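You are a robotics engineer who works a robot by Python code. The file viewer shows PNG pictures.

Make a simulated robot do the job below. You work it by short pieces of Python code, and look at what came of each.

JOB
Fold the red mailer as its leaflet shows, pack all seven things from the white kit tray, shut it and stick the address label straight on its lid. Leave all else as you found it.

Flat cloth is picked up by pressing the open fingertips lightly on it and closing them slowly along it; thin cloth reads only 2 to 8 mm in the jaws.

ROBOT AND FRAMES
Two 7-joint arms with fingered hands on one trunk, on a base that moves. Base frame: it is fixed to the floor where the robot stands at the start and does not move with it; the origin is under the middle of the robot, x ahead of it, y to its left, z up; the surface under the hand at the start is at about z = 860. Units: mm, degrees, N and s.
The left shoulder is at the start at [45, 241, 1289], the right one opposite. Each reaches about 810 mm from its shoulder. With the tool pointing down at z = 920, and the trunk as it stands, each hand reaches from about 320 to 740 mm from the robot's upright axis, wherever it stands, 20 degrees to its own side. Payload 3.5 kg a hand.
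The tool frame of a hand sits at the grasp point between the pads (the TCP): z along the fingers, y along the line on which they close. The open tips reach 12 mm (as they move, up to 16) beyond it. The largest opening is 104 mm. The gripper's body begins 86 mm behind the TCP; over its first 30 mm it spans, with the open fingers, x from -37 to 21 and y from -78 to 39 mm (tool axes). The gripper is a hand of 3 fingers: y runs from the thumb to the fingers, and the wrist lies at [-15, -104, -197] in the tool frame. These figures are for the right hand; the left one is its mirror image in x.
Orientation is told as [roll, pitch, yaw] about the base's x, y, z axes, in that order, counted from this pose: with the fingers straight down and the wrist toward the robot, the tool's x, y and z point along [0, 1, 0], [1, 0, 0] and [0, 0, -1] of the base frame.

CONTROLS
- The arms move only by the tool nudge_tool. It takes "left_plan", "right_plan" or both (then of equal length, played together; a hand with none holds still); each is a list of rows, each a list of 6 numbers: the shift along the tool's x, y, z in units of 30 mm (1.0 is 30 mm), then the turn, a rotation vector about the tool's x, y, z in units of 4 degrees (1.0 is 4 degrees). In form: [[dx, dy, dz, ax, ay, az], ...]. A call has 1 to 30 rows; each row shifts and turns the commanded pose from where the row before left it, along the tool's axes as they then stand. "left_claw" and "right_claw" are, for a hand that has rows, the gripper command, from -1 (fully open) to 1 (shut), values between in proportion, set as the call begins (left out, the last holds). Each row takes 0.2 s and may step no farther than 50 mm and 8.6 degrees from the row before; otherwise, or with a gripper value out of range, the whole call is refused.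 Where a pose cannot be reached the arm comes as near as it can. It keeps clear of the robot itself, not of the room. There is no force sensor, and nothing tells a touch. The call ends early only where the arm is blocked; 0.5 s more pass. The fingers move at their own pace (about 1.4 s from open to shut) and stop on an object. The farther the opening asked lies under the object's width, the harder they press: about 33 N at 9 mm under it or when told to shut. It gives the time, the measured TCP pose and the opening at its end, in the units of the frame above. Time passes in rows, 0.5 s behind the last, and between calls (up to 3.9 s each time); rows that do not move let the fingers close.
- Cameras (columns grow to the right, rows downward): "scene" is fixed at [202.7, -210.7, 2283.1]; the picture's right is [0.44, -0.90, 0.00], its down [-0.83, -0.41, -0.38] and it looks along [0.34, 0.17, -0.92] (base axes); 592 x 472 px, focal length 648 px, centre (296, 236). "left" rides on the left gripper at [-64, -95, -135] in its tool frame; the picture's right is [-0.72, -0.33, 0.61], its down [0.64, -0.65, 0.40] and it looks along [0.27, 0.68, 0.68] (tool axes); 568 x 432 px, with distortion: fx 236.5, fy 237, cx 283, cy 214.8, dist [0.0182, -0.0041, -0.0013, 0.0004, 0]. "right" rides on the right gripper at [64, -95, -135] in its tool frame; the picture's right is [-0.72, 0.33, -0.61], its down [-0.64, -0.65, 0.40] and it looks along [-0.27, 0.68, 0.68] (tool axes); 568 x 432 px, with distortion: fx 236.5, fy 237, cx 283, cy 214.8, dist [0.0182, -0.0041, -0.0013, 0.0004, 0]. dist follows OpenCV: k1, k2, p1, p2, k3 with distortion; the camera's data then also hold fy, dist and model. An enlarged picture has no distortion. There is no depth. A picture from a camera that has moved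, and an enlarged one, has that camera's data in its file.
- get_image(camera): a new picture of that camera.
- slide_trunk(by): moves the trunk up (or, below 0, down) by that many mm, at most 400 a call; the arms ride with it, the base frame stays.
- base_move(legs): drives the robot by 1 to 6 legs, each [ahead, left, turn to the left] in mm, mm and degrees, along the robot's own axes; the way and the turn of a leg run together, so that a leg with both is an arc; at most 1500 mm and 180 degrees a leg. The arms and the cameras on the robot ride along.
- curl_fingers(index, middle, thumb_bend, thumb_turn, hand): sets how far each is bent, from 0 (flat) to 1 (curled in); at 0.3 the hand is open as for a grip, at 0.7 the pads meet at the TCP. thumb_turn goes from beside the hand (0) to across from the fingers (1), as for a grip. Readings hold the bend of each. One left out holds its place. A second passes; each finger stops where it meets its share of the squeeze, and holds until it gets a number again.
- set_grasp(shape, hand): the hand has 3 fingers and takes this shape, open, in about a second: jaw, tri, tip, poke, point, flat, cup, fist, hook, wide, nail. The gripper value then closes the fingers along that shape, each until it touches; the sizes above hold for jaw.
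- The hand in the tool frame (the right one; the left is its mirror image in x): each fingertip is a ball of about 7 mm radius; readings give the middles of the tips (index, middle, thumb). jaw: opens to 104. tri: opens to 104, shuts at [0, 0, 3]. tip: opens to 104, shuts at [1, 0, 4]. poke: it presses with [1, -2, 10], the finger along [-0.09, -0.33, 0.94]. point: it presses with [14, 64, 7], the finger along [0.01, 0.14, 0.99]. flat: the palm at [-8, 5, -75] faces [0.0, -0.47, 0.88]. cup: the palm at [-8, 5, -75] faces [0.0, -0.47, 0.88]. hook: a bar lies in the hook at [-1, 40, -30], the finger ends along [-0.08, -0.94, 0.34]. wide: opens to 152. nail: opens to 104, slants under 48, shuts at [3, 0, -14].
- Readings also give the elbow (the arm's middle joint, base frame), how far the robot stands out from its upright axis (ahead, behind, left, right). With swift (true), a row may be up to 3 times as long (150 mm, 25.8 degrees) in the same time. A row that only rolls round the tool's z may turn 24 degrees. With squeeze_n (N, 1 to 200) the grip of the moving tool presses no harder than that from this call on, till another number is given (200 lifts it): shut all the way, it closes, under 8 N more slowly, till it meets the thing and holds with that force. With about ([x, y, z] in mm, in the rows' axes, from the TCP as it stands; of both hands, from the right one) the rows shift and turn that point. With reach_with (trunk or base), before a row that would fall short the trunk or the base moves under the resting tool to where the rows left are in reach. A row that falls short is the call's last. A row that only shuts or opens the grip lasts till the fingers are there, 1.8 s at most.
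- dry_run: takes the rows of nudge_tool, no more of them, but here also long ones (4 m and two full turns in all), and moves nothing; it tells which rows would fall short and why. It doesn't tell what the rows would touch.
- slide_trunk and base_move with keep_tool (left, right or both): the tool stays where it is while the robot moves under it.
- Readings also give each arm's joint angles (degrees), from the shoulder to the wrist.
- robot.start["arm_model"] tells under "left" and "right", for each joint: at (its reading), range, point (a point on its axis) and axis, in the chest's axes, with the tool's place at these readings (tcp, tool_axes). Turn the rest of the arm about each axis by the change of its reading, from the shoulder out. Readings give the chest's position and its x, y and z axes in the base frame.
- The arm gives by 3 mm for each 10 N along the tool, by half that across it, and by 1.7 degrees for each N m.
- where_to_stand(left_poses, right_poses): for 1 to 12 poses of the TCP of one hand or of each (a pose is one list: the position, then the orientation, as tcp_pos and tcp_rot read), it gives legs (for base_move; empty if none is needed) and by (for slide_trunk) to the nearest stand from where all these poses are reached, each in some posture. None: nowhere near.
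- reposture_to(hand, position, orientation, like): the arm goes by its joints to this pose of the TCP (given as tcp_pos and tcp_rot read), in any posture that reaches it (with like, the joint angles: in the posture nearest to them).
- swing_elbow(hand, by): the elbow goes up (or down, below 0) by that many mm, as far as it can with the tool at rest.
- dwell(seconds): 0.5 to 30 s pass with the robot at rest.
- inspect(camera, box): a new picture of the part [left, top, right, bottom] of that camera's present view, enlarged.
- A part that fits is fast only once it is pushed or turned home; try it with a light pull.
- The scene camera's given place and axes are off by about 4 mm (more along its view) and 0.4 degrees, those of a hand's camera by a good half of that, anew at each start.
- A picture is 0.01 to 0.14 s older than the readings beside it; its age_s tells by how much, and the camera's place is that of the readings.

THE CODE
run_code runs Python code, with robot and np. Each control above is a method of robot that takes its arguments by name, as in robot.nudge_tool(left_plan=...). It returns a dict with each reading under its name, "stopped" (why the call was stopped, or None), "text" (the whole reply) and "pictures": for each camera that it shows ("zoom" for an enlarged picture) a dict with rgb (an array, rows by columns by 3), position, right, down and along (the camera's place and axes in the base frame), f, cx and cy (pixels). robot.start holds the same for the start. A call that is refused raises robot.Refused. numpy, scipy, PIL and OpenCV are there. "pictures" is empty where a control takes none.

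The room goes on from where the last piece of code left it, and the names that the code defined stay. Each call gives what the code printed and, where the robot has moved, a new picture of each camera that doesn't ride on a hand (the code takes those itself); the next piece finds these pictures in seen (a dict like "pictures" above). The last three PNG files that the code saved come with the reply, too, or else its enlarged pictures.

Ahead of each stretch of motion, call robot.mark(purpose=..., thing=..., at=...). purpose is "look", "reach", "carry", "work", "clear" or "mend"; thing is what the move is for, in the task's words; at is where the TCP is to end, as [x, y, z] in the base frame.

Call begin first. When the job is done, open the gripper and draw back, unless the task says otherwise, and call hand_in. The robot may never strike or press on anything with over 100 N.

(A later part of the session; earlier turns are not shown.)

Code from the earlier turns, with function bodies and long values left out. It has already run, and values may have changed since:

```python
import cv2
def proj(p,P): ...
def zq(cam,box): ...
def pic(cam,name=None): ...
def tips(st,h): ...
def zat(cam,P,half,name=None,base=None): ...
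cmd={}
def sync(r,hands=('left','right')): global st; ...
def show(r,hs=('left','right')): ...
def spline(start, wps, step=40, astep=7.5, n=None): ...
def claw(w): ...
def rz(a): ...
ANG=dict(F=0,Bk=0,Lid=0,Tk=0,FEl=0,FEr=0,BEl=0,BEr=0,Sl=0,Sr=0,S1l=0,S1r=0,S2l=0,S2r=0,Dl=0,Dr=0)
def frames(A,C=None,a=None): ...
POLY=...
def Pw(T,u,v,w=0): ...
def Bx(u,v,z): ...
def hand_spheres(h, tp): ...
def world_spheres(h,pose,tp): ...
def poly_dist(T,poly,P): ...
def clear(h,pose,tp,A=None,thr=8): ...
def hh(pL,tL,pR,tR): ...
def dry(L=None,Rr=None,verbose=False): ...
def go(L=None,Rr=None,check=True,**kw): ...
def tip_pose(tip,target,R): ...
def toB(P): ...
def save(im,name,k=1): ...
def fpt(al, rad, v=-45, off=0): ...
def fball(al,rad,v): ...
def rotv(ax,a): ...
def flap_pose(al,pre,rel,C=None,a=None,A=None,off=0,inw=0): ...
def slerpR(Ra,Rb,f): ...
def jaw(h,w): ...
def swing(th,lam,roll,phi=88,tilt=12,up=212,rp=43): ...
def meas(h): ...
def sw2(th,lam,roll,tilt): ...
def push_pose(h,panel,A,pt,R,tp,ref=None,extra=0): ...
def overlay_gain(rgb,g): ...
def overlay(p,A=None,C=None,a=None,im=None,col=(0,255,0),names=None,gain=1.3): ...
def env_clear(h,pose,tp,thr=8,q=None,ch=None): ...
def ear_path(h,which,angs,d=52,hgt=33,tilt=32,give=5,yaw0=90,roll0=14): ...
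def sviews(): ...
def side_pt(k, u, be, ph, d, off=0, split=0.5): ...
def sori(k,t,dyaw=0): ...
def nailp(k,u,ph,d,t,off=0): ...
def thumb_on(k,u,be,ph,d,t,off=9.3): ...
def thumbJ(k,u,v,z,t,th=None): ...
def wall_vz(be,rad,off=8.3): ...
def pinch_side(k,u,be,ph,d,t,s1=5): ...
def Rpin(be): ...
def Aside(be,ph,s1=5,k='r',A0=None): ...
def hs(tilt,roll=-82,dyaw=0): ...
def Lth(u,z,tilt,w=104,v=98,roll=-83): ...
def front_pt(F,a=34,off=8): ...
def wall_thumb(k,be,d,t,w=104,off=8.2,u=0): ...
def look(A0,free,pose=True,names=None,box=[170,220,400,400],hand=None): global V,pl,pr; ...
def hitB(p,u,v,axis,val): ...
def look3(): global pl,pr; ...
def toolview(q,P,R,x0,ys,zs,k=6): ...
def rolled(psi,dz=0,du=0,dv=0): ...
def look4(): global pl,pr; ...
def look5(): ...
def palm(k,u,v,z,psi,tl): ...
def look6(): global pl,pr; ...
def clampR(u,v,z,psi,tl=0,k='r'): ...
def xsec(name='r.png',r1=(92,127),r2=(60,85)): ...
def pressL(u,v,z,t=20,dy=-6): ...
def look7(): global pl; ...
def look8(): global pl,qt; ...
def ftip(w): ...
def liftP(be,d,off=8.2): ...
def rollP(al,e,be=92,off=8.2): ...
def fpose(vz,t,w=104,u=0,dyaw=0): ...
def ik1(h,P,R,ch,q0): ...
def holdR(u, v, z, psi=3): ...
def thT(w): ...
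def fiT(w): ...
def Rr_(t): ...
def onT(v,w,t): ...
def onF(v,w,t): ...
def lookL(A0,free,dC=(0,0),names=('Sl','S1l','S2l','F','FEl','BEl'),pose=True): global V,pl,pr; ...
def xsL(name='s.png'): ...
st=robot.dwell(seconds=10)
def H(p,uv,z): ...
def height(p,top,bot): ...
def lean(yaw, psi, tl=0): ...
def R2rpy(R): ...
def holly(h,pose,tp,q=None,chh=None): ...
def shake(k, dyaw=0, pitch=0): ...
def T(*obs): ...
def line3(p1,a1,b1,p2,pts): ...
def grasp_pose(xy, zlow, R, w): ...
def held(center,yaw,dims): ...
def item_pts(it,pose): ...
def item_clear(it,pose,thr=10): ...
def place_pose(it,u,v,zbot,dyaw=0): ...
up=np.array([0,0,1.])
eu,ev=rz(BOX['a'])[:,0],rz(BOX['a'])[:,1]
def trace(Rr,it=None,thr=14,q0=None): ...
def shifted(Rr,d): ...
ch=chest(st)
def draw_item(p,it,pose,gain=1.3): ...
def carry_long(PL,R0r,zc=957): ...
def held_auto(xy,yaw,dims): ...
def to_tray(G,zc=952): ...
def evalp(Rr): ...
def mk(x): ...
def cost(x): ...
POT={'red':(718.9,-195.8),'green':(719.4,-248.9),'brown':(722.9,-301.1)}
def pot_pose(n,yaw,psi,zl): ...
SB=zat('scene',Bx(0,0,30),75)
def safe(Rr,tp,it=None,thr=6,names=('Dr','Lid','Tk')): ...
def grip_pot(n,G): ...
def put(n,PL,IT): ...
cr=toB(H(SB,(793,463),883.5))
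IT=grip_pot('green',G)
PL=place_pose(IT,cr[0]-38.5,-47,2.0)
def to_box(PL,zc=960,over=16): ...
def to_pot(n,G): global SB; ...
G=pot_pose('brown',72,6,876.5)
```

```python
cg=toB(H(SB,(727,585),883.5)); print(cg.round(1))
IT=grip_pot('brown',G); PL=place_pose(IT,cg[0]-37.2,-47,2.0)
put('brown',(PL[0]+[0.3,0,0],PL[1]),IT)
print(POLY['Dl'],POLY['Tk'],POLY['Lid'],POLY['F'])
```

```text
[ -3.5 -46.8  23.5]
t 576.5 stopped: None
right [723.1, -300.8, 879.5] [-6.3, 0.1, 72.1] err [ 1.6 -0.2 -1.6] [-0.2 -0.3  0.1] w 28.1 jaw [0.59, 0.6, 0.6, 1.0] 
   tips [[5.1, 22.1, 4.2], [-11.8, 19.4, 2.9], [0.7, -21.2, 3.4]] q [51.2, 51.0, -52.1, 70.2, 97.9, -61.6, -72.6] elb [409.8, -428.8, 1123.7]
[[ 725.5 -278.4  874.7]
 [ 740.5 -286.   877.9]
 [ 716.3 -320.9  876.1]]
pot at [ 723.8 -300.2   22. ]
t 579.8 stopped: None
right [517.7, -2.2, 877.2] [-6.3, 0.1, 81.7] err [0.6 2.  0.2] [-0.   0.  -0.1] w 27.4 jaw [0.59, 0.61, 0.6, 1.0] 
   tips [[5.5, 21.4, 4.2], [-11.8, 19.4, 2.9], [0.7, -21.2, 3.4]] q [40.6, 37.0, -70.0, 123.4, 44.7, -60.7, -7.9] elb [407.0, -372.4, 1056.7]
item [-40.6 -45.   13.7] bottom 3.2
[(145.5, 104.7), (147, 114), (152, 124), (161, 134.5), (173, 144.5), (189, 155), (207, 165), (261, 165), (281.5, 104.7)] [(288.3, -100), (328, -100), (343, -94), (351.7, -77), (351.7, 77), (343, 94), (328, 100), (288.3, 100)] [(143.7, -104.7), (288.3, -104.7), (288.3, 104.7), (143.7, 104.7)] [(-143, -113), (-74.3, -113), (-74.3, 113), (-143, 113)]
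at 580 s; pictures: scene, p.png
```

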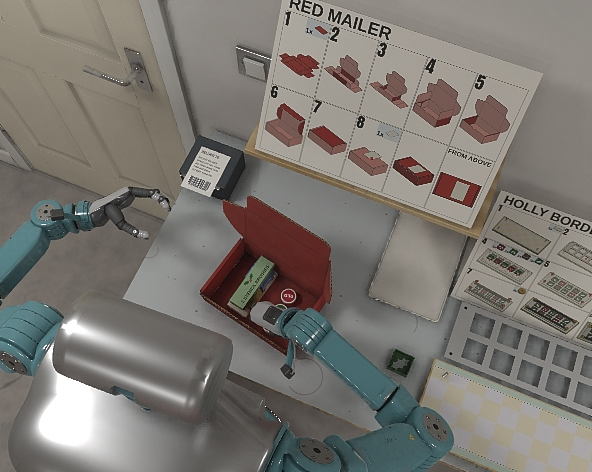

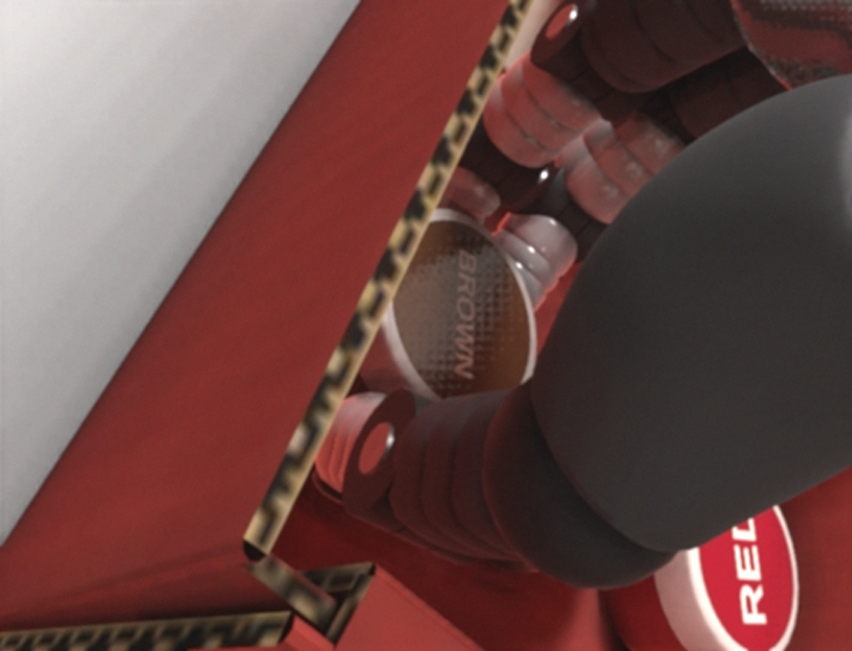

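```python
def lidpt(a,v,n,A=None): return Pw(frames(ANG if A is None else A)['Lid'],143.7+a,v,n)
def lidR(k,dyaw=0,A=None):
    s=1 if k=='l' else -1; RL=frames(ANG if A is None else A)['Lid'][:3,:3]
    z=np.array([0,-s,0.]); y=np.array([0,0,-1.]); return rz(s*dyaw)@RL@np.c_[np.cross(y,z),y,z]
def flapT(k,de,d,a=98,w=44,dyaw=0,off=8.2):
    s=1 if k=='l' else -1; r=np.radians(de)
    return tip_pose(thT(w),lidpt(a,s*(104.7+d*np.cos(r)+off*np.sin(r)),d*np.sin(r)-off*np.cos(r)),lidR(k,dyaw))
def clampF(k,a=98,v=70,n=-1.5):
    s=1 if k=='l' else -1; return tip_pose([0,0,3.5],lidpt(a,s*v,n),lidR(k))
sync(st,('left',))
sweepL=[flapT('l',de,d) for de,d in ((-14,44),(0,44),(14,44),(30,44),(48,44),(66,43),(84,42),(102,41),(120,40),(135,39))]+[clampF('l')]
preL=tip_pose(thT(44),lidpt(98,190,-24),lidR('l'))
Lp=spline(cmd['left'],[preL,sweepL[0]],step=35)
for p,de in zip(Lp+sweepL[1:],[0]*len(Lp)+[0,14,30,48,66,84,102,120,135,143]):
    print(p[0].round(),clear('left',p,jaw('left',44),dict(ANG,Dl=de),thr=5),'|',env_clear('left',p,jaw('left',44),thr=30))
print(dry(Lp+sweepL,None))
for u in (30,34,38):
    hR=holdR(u,39,64.5,0); q,e=ik1('right',hR[0],hR[1],ch,st['right_joint angles']); print(u,clear('right',hR,jaw('right',10),thr=15),q.round(),hh(clampF('l'),jaw('left',44),hR,jaw('right',10)),hh(flapT('l',102,41),jaw('left',44),hR,jaw('right',10)),clear('right',hR,jaw('right',10),dict(ANG,Dl=125),thr=6))
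```

```text
[ 623.  287. 1036.]  | 
[ 661.  278. 1032.]  | 
[ 691.  266. 1028.]  | 
[ 713.  251. 1025.]  | 
[ 727.  233. 1024.]  | 
[ 734.  215. 1023.]  | 
[ 733.  193. 1023.]  | 
[ 723.  164. 1023.] Dl-thumb:-1.9 | 
[ 713.  169. 1024.] Dl-thumb:-7.8 Dl-tipT:1.4 | 
[ 703.  171. 1025.] Dl-thumb:-4.3 Dl-tipT:1.4 | 
[ 690.  170. 1026.] Dl-thumb:-0.2 Dl-tipT:1.3 | 
[ 677.  165. 1027.] Dl-thumb:4.4 Dl-tipT:1.1 | 
[ 667.  156. 1028.] Dl-tipT:0.8 | 
[ 660.  145. 1029.] Dl-tipT:0.5 | 
[ 657.  132. 1029.] Dl-tipT:0.2 | 
[ 659.  119. 1028.] Dl-tipT:-0.1 | 
[ 663.  110. 1028.] Dl-tipT:-0.3 | 
[ 666.   97. 1027.] Dl-tipT:-6.4 | 
True
30 Lid-wrist:3.6 Tk-wrist:5.2 [ 54.  18. -66. 100.  61. -68. -14.] (2, 'tipT', 'palm') (23, 'tipT', 'palm') Lid-wrist:3.6 Tk-wrist:5.2 Dl-palm:-11.1 Dl-finger:-10.0
34 Lid-wrist:-0.4 Lid-palm:14.6 Tk-wrist:1.2 [ 55.  18. -65.  99.  61. -68. -14.] (0, 'tipT', 'palm') (22, 'tipT', 'palm') Lid-wrist:-0.4 Tk-wrist:1.2 Dl-palm:-10.7 Dl-finger:-10.4
38 Lid-wrist:-4.4 Lid-palm:10.6 Tk-wrist:-2.7 [ 55.  18. -65.  98.  62. -68. -15.] (-2, 'tipT', 'palm') (22, 'tipT', 'palm') Lid-wrist:-4.4 Tk-wrist:-2.7 Dl-palm:-9.5 Dl-finger:-11.0
at 580 s; pictures: scene
```

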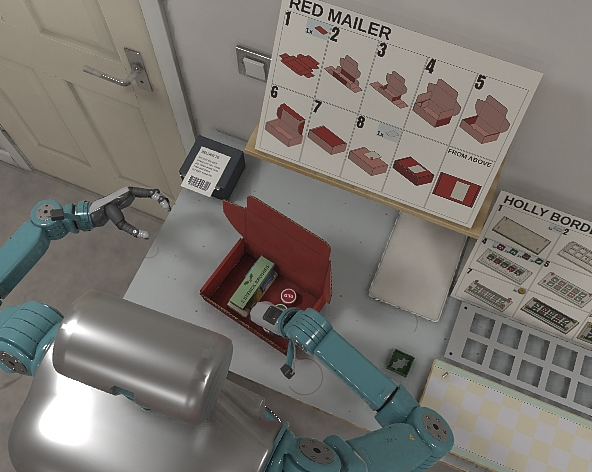

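```python
import inspect as _insp
show(st)
```

```text
t 579.8 stopped: None
left [576.7, 291.5, 1041.4] [-89.8, -0.1, -3.4] err [0. 0. 0.] [0. 0. 0.] w 59.2 jaw [0.47, 0.47, 0.48, 1.0] 
   tips [[-6.2, 37.2, 3.7], [11.3, 36.9, 4.4], [-0.3, -38.1, 3.0]] q [-14.5, 49.3, 7.5, 104.2, 142.5, -50.8, -6.0] elb [208.1, 501.4, 1067.6]
right [517.7, -2.2, 877.2] [-6.3, 0.1, 81.7] err [0.6 2.  0.2] [-0.   0.  -0.1] w 27.4 jaw [0.59, 0.61, 0.6, 1.0] 
   tips [[5.5, 21.4, 4.2], [-11.8, 19.4, 2.9], [0.7, -21.2, 3.4]] q [40.6, 37.0, -70.0, 123.4, 44.7, -60.7, -7.9] elb [407.0, -372.4, 1056.7]
at 580 s; pictures: none, as the robot has not moved
```

```python
ps=pic('scene'); pl=pic('left'); pr=pic('right')
z1=zq('scene',[170,160,400,380])
save(z1['rgb'],'a.png',1); save(pl['rgb'],'b.png',2); save(pr['rgb'],'c.png',2)
print(z1['rgb'].shape)
```

```text
(472, 592, 3)
at 580 s; pictures: a.png, b.png, c.png
```

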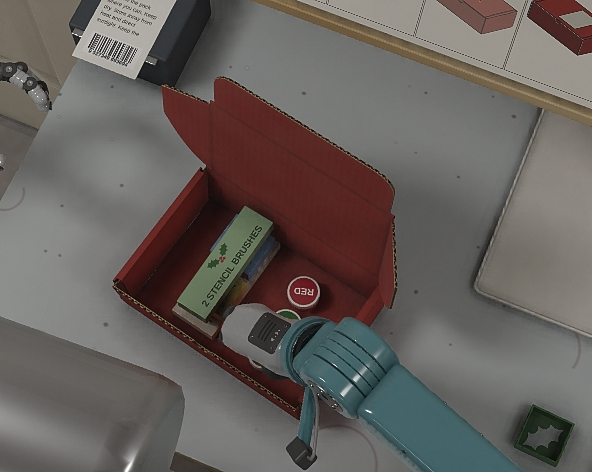

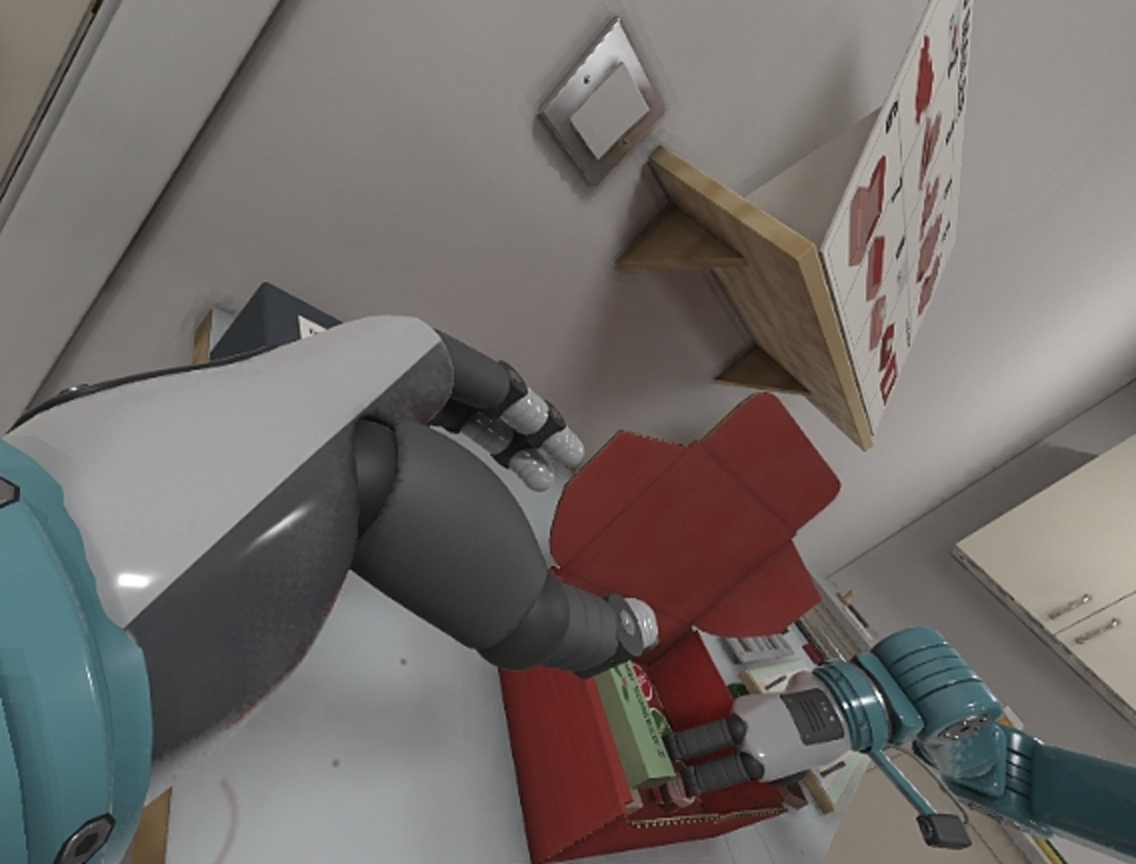

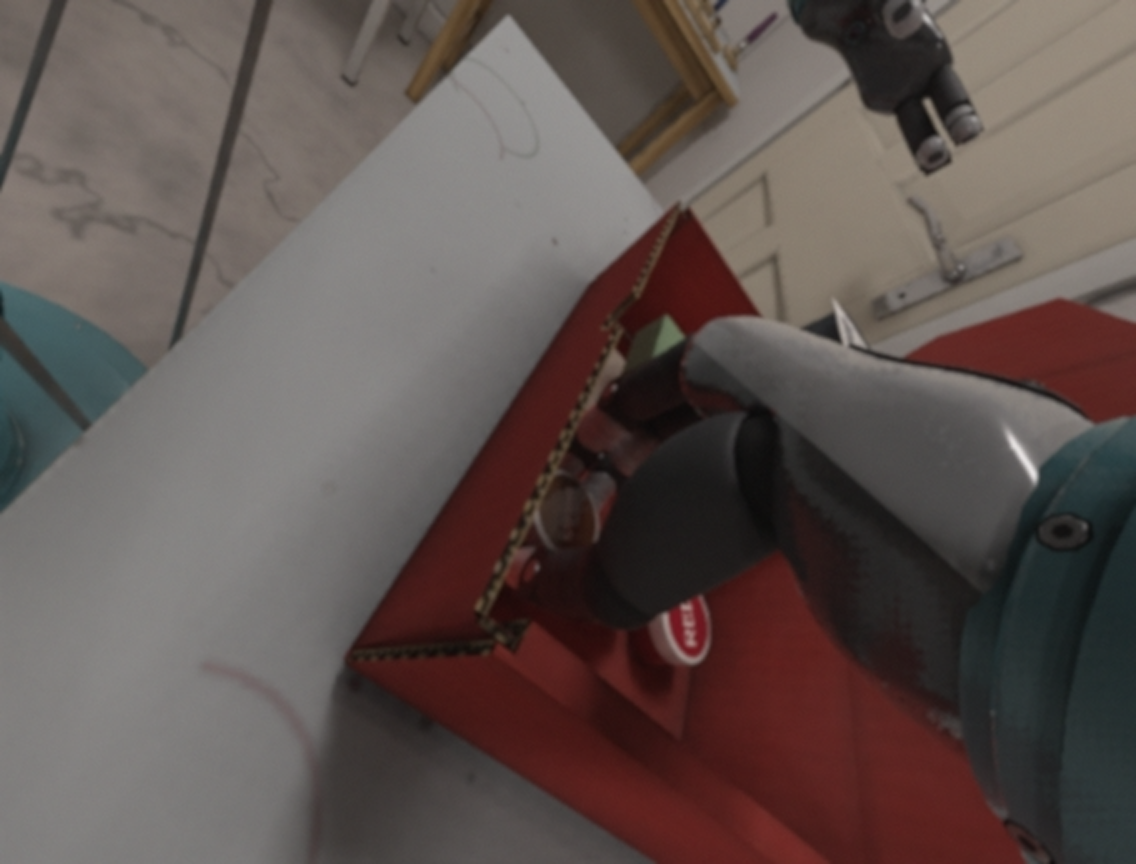

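```python
z2=zq('scene',[270,60,450,200]); save(z2['rgb'],'a.png',2)
import linecache
ks=[k for k in linecache.cache if k.startswith('code')]
ks.sort(key=lambda k:int(''.join(c for c in k if c.isdigit()) or 0))
print(ks[-8:])
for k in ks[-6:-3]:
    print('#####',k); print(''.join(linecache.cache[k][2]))
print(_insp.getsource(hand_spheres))
print({k:np.array(v).tolist() for k,v in POLY.items() if k in('Lid','Tk','Dl','Dr','F','Bk')})
```

```text
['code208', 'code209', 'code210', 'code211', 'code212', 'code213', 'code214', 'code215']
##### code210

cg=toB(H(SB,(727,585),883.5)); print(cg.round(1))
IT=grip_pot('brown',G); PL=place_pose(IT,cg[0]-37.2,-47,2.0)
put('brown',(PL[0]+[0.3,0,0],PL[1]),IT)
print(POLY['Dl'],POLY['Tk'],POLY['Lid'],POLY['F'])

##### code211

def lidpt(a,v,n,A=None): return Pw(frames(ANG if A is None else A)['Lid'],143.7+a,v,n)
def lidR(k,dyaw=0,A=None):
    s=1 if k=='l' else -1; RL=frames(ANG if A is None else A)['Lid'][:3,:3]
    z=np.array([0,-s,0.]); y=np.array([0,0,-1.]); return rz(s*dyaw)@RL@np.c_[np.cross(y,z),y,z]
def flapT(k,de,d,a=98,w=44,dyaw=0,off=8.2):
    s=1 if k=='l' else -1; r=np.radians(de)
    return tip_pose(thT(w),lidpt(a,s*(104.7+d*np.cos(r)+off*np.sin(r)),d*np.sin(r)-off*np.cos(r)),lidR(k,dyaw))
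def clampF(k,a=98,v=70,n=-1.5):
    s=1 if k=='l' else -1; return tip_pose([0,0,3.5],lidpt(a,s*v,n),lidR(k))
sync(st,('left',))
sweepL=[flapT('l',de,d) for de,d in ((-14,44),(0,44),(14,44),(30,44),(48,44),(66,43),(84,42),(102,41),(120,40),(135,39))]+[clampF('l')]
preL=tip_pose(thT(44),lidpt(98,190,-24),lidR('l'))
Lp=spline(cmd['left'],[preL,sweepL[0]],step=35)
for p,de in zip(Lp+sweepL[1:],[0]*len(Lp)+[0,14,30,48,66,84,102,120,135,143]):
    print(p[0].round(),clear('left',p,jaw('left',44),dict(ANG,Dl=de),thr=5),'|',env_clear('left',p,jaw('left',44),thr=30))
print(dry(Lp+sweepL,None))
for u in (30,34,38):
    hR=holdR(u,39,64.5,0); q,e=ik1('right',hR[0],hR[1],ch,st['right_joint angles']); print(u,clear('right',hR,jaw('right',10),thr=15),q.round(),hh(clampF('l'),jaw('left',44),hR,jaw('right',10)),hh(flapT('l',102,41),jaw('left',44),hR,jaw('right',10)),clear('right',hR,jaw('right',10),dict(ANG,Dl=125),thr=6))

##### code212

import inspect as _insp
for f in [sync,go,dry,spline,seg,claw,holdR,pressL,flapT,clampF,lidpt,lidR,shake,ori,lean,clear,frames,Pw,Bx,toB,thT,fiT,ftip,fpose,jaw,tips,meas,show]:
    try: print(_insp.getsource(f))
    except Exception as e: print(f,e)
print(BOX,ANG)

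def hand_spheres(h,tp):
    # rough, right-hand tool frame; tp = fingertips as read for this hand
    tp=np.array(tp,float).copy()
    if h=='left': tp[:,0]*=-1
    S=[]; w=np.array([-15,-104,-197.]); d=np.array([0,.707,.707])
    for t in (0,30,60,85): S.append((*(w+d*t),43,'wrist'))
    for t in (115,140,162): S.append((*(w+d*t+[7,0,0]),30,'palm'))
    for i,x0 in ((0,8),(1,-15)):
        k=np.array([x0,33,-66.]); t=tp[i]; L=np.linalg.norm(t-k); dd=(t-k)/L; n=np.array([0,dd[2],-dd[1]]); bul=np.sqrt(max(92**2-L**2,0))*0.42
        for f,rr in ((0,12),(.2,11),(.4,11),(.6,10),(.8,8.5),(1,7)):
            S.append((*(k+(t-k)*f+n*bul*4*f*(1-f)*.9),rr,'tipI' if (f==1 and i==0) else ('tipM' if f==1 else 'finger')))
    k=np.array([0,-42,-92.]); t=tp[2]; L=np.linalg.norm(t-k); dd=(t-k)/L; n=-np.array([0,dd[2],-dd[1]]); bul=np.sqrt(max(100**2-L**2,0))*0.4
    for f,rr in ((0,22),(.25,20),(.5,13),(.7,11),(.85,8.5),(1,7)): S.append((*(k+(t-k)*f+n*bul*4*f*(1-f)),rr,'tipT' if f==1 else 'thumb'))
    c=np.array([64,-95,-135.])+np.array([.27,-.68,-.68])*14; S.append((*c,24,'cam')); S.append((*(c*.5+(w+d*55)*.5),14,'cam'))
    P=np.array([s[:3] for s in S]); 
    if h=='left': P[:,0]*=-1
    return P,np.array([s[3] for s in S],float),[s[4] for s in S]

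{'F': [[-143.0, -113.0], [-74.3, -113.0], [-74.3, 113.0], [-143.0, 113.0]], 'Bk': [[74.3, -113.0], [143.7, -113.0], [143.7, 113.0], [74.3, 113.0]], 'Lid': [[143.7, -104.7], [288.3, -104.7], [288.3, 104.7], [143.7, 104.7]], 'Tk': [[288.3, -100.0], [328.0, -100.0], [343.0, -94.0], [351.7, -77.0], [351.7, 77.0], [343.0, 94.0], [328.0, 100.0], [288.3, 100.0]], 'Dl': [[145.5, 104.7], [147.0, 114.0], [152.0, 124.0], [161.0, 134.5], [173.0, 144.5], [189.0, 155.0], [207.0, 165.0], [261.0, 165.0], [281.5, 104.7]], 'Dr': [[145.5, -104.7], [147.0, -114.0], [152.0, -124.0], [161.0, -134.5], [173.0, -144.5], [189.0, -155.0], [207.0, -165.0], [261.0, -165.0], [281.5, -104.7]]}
at 580 s; pictures: a.png
```

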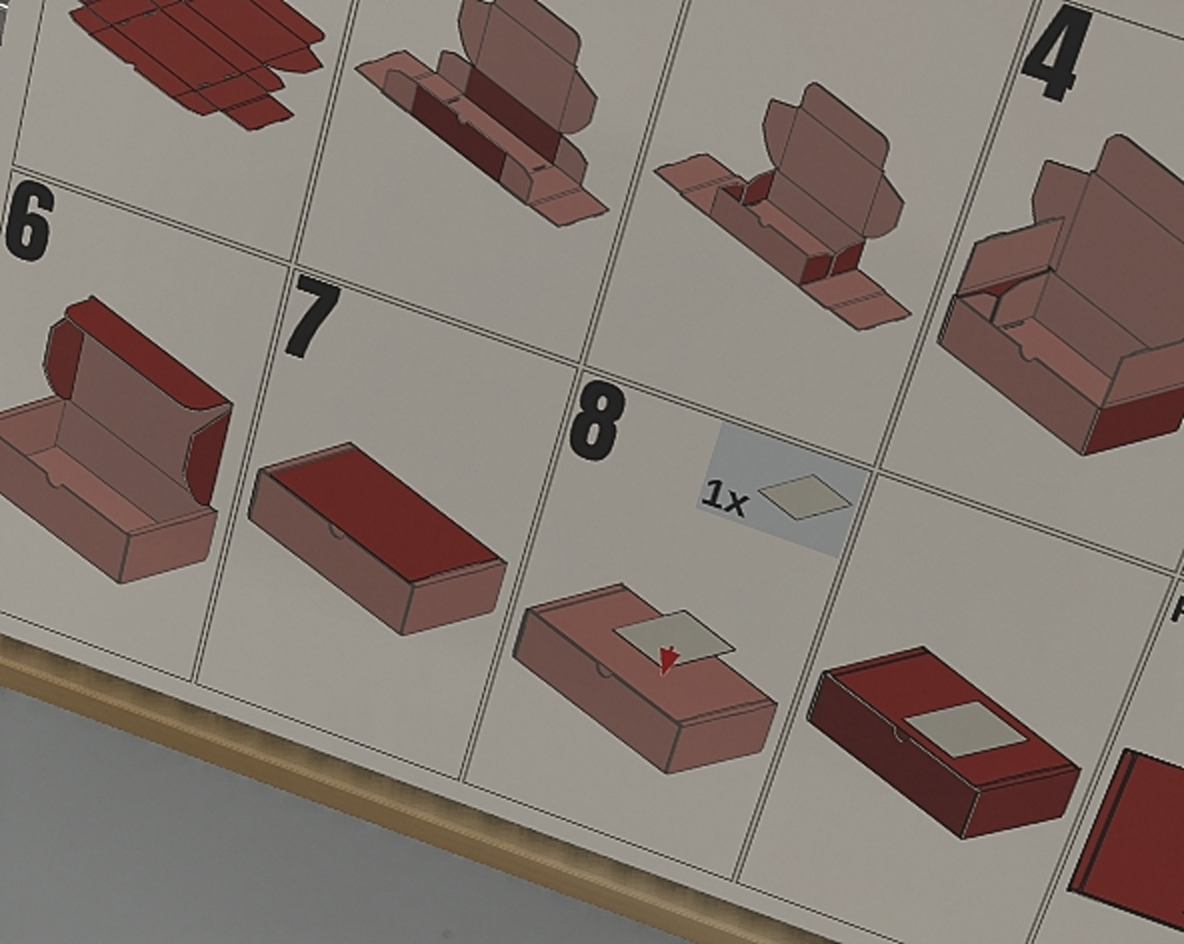

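```python
for a_ in (98,72):
  for u,psi in ((30,0),(15,-5),(5,-8),(-5,-11),(-15,-14)):
    hR=holdR(u,39,62,psi); q,e=ik1('right',hR[0],hR[1],ch,st['right_joint angles']); tR=jaw('right',10)
    mf=99
    P,rr,n=world_spheres('right',hR,tR)
    for de in (90,105,120,135,150,170):
        mf=min(mf,(poly_dist(frames(dict(ANG,Dl=de))['Dl'],POLY['Dl'],P)-rr).min())
    mh=min(hh(p,jaw('left',44),hR,tR)[0] for p in [flapT('l',de,41,a=a_) for de in (90,105,120,135)]+[clampF('l',a=a_)])
    print(a_,u,psi,clear('right',hR,tR,thr=14),'| flap',round(mf,1),'hand',mh,q.round(),round(e,1))
```

```text
98 30 0 Lid-wrist:3.4 Tk-wrist:5.0 | flap -16.6 hand 4 [ 54.  18. -66. 100.  61. -68. -14.] 0.0
98 15 -5 Lid-wrist:6.3 Tk-wrist:6.4 | flap -11.6 hand 9 [ 53.  18. -65.  99.  65. -69. -13.] 0.0
98 5 -8 Lid-wrist:8.2 Tk-wrist:6.1 | flap -6.9 hand 14 [ 53.  18. -64.  99.  67. -70. -13.] 0.0
98 -5 -11 Lid-wrist:9.8 Tk-wrist:5.8 | flap -1.9 hand 18 [ 52.  18. -64.  99.  69. -71. -12.] 0.0
98 -15 -14 Lid-wrist:10.0 Tk-wrist:5.6 | flap 2.5 hand 23 [ 51.  17. -63.  98.  71. -71. -12.] 0.0
72 30 0 Lid-wrist:3.4 Tk-wrist:5.0 | flap -16.6 hand -7 [ 54.  18. -66. 100.  61. -68. -14.] 0.0
72 15 -5 Lid-wrist:6.3 Tk-wrist:6.4 | flap -11.6 hand -1 [ 53.  18. -65.  99.  65. -69. -13.] 0.0
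72 5 -8 Lid-wrist:8.2 Tk-wrist:6.1 | flap -6.9 hand 4 [ 53.  18. -64.  99.  67. -70. -13.] 0.0
72 -5 -11 Lid-wrist:9.8 Tk-wrist:5.8 | flap -1.9 hand 9 [ 52.  18. -64.  99.  69. -71. -12.] 0.0
72 -15 -14 Lid-wrist:10.0 Tk-wrist:5.6 | flap 2.5 hand 13 [ 51.  17. -63.  98.  71. -71. -12.] 0.0
at 580 s; pictures: none, as the robot has not moved
```

```python
z1=zat('scene',Bx(5,35,40),40); 
im=z1['rgb'].copy()
for p_ in [(0,39,54),(-54,21,54),(-54,57,54),(71,21,54),(71,57,54)]:
    x,y=proj(z1,Bx(*p_)); cv2.circle(im,(int(x),int(y)),3,(0,255,255),-1)
save(np.clip(im*1.3,0,255).astype(np.uint8),'a.png',2)
z2=zat('left',Bx(0,39,50),70); save(np.clip(z2['rgb']*1.3,0,255).astype(np.uint8),'b.png',2)
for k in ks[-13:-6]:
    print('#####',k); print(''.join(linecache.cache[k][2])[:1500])
```

```text
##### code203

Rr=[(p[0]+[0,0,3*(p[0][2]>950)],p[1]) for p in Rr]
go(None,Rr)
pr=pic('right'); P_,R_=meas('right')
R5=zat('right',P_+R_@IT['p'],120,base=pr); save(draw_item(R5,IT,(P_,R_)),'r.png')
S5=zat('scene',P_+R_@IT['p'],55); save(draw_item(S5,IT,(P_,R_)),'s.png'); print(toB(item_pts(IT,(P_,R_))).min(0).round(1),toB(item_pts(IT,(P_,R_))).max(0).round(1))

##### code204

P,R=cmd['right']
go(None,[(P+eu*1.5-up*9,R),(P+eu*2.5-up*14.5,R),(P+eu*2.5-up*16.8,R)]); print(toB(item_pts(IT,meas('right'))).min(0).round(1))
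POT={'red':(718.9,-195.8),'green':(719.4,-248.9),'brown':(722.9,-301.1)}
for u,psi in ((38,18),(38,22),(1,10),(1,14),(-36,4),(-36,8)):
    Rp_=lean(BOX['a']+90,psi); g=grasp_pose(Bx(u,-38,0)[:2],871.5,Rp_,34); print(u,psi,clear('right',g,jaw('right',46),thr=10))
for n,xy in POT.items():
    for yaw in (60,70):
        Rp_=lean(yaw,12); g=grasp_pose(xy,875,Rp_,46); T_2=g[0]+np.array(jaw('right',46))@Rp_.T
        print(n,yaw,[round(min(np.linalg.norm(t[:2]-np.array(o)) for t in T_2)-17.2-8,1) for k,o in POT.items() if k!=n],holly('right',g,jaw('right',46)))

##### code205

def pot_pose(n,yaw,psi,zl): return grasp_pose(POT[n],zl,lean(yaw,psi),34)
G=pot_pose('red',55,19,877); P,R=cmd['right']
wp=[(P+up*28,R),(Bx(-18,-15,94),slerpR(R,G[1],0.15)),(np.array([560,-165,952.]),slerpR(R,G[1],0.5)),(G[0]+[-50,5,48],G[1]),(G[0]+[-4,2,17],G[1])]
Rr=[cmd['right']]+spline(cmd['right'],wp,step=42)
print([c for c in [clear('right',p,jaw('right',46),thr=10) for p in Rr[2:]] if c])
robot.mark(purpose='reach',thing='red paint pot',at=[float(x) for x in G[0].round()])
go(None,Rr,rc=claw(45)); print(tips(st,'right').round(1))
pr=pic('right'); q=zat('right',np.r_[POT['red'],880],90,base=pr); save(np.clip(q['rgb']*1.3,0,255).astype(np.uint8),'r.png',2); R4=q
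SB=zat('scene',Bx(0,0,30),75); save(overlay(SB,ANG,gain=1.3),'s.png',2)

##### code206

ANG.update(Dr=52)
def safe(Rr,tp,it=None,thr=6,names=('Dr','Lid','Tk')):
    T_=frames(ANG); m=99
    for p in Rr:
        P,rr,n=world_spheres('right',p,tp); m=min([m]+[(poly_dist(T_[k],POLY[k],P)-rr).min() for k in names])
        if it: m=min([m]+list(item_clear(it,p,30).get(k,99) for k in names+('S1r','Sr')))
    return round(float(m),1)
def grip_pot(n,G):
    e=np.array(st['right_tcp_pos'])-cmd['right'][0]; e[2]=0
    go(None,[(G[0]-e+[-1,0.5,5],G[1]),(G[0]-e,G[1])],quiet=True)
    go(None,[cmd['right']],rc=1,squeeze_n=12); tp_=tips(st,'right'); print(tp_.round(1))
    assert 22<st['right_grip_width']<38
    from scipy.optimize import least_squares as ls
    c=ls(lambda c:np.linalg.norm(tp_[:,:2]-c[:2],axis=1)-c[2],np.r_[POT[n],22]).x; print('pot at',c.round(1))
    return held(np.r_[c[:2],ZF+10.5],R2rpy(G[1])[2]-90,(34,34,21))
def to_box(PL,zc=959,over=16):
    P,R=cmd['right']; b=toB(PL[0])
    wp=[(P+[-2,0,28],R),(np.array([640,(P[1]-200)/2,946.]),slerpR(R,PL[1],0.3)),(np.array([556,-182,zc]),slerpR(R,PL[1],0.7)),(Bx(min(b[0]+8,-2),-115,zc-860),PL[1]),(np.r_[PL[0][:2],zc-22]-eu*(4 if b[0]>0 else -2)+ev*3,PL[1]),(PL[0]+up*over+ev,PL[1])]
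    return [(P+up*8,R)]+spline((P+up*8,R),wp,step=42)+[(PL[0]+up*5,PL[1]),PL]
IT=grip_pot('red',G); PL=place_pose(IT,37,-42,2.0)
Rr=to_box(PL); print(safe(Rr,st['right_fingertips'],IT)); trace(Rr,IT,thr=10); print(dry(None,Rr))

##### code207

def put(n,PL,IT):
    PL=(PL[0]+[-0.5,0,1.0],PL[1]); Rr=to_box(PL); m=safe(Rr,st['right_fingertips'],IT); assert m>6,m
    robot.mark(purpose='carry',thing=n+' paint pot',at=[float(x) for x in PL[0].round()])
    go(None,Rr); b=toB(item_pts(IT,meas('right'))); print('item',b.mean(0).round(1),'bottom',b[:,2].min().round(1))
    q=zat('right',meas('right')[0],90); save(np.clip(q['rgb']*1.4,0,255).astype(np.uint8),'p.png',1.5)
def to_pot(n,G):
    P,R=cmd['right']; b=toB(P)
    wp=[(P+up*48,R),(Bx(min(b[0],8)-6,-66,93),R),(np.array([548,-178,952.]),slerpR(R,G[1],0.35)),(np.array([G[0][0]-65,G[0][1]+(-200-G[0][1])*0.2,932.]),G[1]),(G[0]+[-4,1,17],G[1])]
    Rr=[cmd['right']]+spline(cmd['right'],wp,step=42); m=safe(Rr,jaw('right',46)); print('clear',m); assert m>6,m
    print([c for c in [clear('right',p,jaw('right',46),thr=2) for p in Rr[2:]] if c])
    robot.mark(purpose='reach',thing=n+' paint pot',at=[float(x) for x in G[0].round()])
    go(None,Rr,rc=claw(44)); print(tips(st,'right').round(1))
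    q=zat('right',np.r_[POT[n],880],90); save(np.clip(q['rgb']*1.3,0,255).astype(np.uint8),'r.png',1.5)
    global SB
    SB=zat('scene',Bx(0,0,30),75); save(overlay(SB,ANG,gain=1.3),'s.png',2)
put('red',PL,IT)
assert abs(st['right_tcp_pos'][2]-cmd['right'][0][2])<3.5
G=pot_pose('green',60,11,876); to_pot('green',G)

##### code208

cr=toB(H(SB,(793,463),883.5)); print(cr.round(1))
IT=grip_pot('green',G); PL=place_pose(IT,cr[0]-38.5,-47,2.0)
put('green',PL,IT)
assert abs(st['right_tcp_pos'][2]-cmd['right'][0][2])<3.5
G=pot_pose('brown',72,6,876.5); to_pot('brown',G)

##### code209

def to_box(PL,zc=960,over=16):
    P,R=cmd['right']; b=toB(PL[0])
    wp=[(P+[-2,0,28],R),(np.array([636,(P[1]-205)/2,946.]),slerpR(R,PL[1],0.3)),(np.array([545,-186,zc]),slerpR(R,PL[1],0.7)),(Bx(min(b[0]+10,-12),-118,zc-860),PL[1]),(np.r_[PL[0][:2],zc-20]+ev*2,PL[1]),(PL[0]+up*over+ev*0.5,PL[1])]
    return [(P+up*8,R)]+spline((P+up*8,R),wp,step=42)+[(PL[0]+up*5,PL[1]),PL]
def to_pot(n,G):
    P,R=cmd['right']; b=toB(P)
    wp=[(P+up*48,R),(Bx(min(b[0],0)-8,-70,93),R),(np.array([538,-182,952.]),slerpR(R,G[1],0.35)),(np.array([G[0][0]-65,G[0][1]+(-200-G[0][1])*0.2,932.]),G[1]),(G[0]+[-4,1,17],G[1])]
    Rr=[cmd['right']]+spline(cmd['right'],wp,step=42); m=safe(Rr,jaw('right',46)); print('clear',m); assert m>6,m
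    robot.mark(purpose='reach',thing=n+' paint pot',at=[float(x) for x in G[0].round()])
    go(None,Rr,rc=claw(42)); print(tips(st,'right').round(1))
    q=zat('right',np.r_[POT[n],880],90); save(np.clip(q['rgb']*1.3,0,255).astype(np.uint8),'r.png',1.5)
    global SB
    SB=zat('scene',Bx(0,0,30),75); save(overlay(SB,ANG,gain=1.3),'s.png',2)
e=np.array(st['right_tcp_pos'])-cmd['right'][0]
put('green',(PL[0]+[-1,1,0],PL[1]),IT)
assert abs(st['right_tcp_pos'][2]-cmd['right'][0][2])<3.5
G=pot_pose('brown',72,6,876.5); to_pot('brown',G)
at 580 s; pictures: a.png, b.png
```

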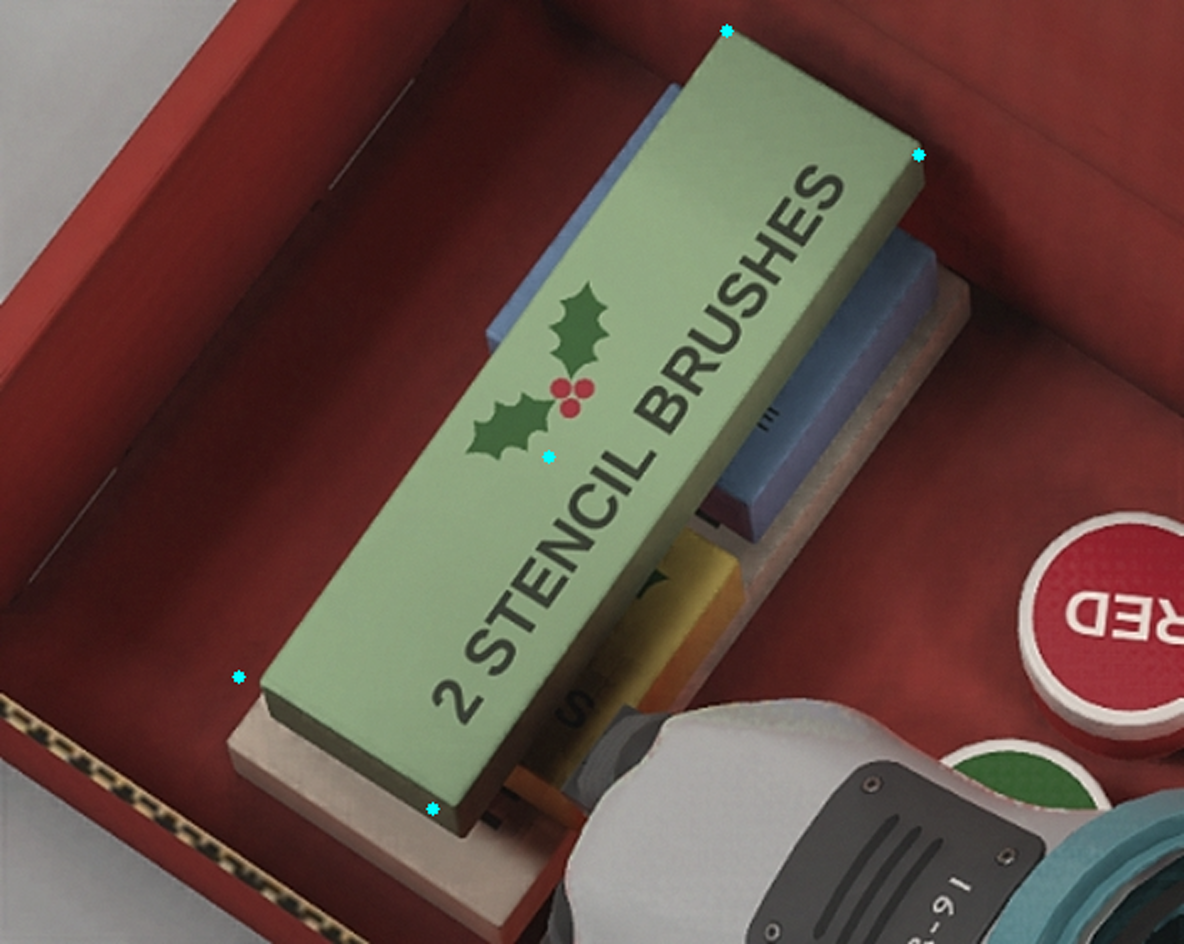

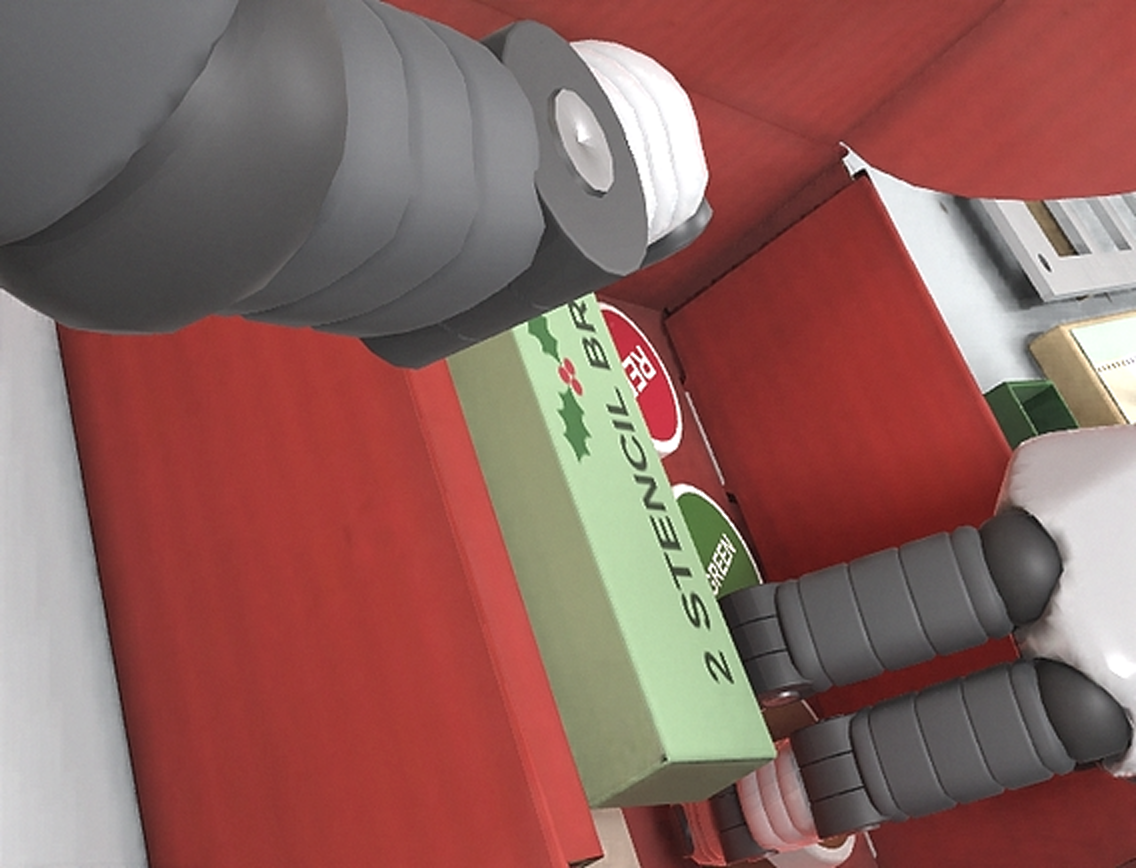

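```python
aF=85
sweepL=[flapT('l',de,d,a=aF) for de,d in ((-14,46),(0,46),(14,46),(30,46),(48,46),(66,45),(84,44),(102,42),(120,40),(135,39))]+[clampF('l',a=aF)]
preL=tip_pose(thT(44),lidpt(aF+3,192,-24),lidR('l'))
Lp=spline(cmd['left'],[preL,sweepL[0]],step=35)
for p,de in zip(Lp+sweepL[1:],[0]*len(Lp)+[0,14,30,48,66,84,102,120,135,143]):
    print(p[0].round(),clear('left',p,jaw('left',44),dict(ANG,Dl=de),thr=5),'|',env_clear('left',p,jaw('left',44),thr=30))
P,R=cmd['right']; hR=holdR(5,36.5,57.5,-8)
R1=[(P-ev*1.5,R),(P-ev*2+up*22,R),(P-ev*1+up*52+eu*3,R)]
R2=spline(R1[-1],[(Bx(-24,-15,88),slerpR(R,hR[1],0.35)),holdR(0,30,82,-6),holdR(5,36.5,69,-8)],step=30)
for p in R1+R2+[hR]: print(toB(p[0]).round(),clear('right',p,jaw('right',38 if toB(p[0])[1]<-20 else 12),thr=9))
print(dry(Lp+sweepL,R1+R2+[hR]))
```

```text
[ 623.  288. 1035.]  | 
[ 661.  279. 1029.]  | 
[ 690.  267. 1024.]  | 
[ 712.  252. 1020.]  | 
[ 727.  235. 1016.]  | 
[ 734.  217. 1014.]  | label-wrist:29.5
[ 732.  195. 1011.]  | label-wrist:21.3
[ 723.  166. 1010.] Dl-thumb:-0.1 | label-wrist:20.3
[ 712.  171. 1011.] Dl-thumb:-7.8 Dl-tipT:1.4 | label-wrist:23.9
[ 701.  173. 1012.] Dl-thumb:-4.3 Dl-tipT:1.4 | label-wrist:29.2
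[ 688.  172. 1013.] Dl-thumb:-0.1 Dl-tipT:1.3 | 
[ 675.  167. 1014.] Dl-thumb:4.4 Dl-tipT:1.1 | 
[ 664.  158. 1015.] Dl-tipT:0.8 | 
[ 657.  145. 1016.] Dl-tipT:0.5 | 
[ 655.  132. 1016.] Dl-tipT:0.2 | 
[ 657.  119. 1015.] Dl-tipT:-0.1 | 
[ 661.  110. 1015.] Dl-tipT:-0.3 | 
[ 664.   97. 1014.] Dl-tipT:-6.4 | 
[-41. -49.  17.] base-tipI:3.7 base-tipM:5.6 base-tipT:5.5 FEr-thumb:2.7 Sr-thumb:3.9 S1r-thumb:-2.2 S2r-thumb:-2.2 table-tipI:5.3 table-tipM:7.2 table-tipT:7.1
[-41. -50.  39.] S1r-thumb:4.3 S2r-thumb:4.3
[-38. -49.  69.] 
[-29. -27.  85.] 
[-18.  -3.  88.] 
[-5. 22. 84.] 
[ 5. 37. 69.] Lid-wrist:8.9 Tk-wrist:6.7
[ 5. 37. 58.] Lid-wrist:7.8 Tk-wrist:5.7
True
at 580 s; pictures: scene
```

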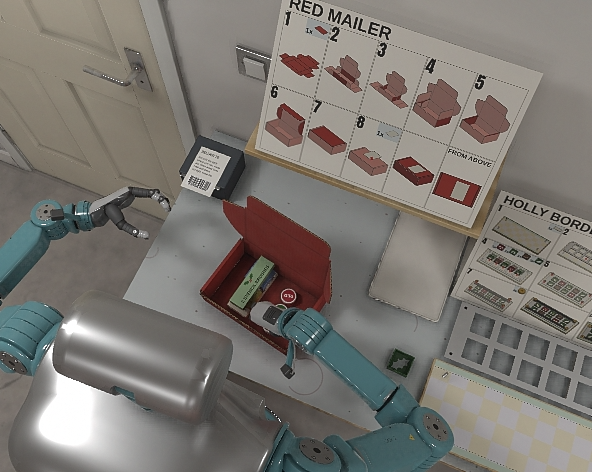

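```python
aF=90
sweepL=[flapT('l',de,d,a=aF) for de,d in ((-14,46),(0,46),(14,46),(30,46),(48,46),(66,45),(84,44),(102,42),(120,40),(135,39))]+[clampF('l',a=aF)]
preL=tip_pose(thT(44),lidpt(aF+3,192,-24),lidR('l'))
Lp=spline(cmd['left'],[preL,sweepL[0]],step=38)
P,R=cmd['right']
R1=[(P,R),(P+up*22,R),(P+up*52+eu*3,R)]
robot.mark(purpose='clear',thing='brown paint pot',at=[float(x) for x in R1[-1][0].round()])
go(None,R1,rc=claw(38),quiet=True)
R2=spline(R1[-1],[(Bx(-24,-15,88),slerpR(R,hR[1],0.35)),holdR(0,30,82,-6),holdR(5,36.5,68,-8)],n=len(Lp))
robot.mark(purpose='reach',thing='left lid flap of the mailer (right hand goes to hold the box down)',at=[float(x) for x in Lp[-1][0].round()])
go(Lp,R2,lc=claw(44),rc=claw(8),squeeze_n=200)
print(toB(tips(st,'right')).round(1)); print(toB(tips(st,'left')).round(1))
SB=zat('scene',Bx(20,30,80),85); save(overlay(SB,ANG,gain=1.3),'s.png',2)
pl=pic('left'); save(overlay(pl,ANG,gain=1.2),'l.png',2)
pr=pic('right'); save(np.clip(pr['rgb']*1.3,0,255).astype(np.uint8),'r.png',2)
```

```text
t 583.9 stopped: None
left [722.2, 167.2, 1016.0] [-89.8, 5.2, -8.1] err [-0.8  1.3  0.9] [ 0.2 -0.   0.2] w 42.9 jaw [0.53, 0.53, 0.54, 1.0] 
   tips [[-6.5, 28.1, 4.1], [11.3, 29.7, 4.3], [-0.2, -30.0, 2.6]] q [28.5, 33.8, -25.8, 79.4, 125.1, -46.8, 6.7] elb [369.6, 429.3, 1034.3]
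right [577.1, 73.7, 927.9] [7.9, 0.7, 82.0] err [ 1.9  1.2 -0.1] [-0.1 -0.1  0.2] w 8.1 jaw [0.67, 0.69, 0.67, 1.0] 
   tips [[5.4, 11.2, 3.6], [-10.7, 9.3, 3.3], [0.0, -11.5, 2.6]] q [54.0, 18.1, -64.9, 98.9, 68.0, -69.7, -12.7] elb [475.5, -277.9, 1076.2]
[[ 0.8 49.1 64.9]
 [16.8 47.3 63. ]
 [ 6.4 26.4 65.5]]
[[165.3 147.5 159.9]
 [165.3 147.4 142. ]
 [106.8 148.8 158.9]]
at 584 s; pictures: scene, s.png, l.png, r.png
```

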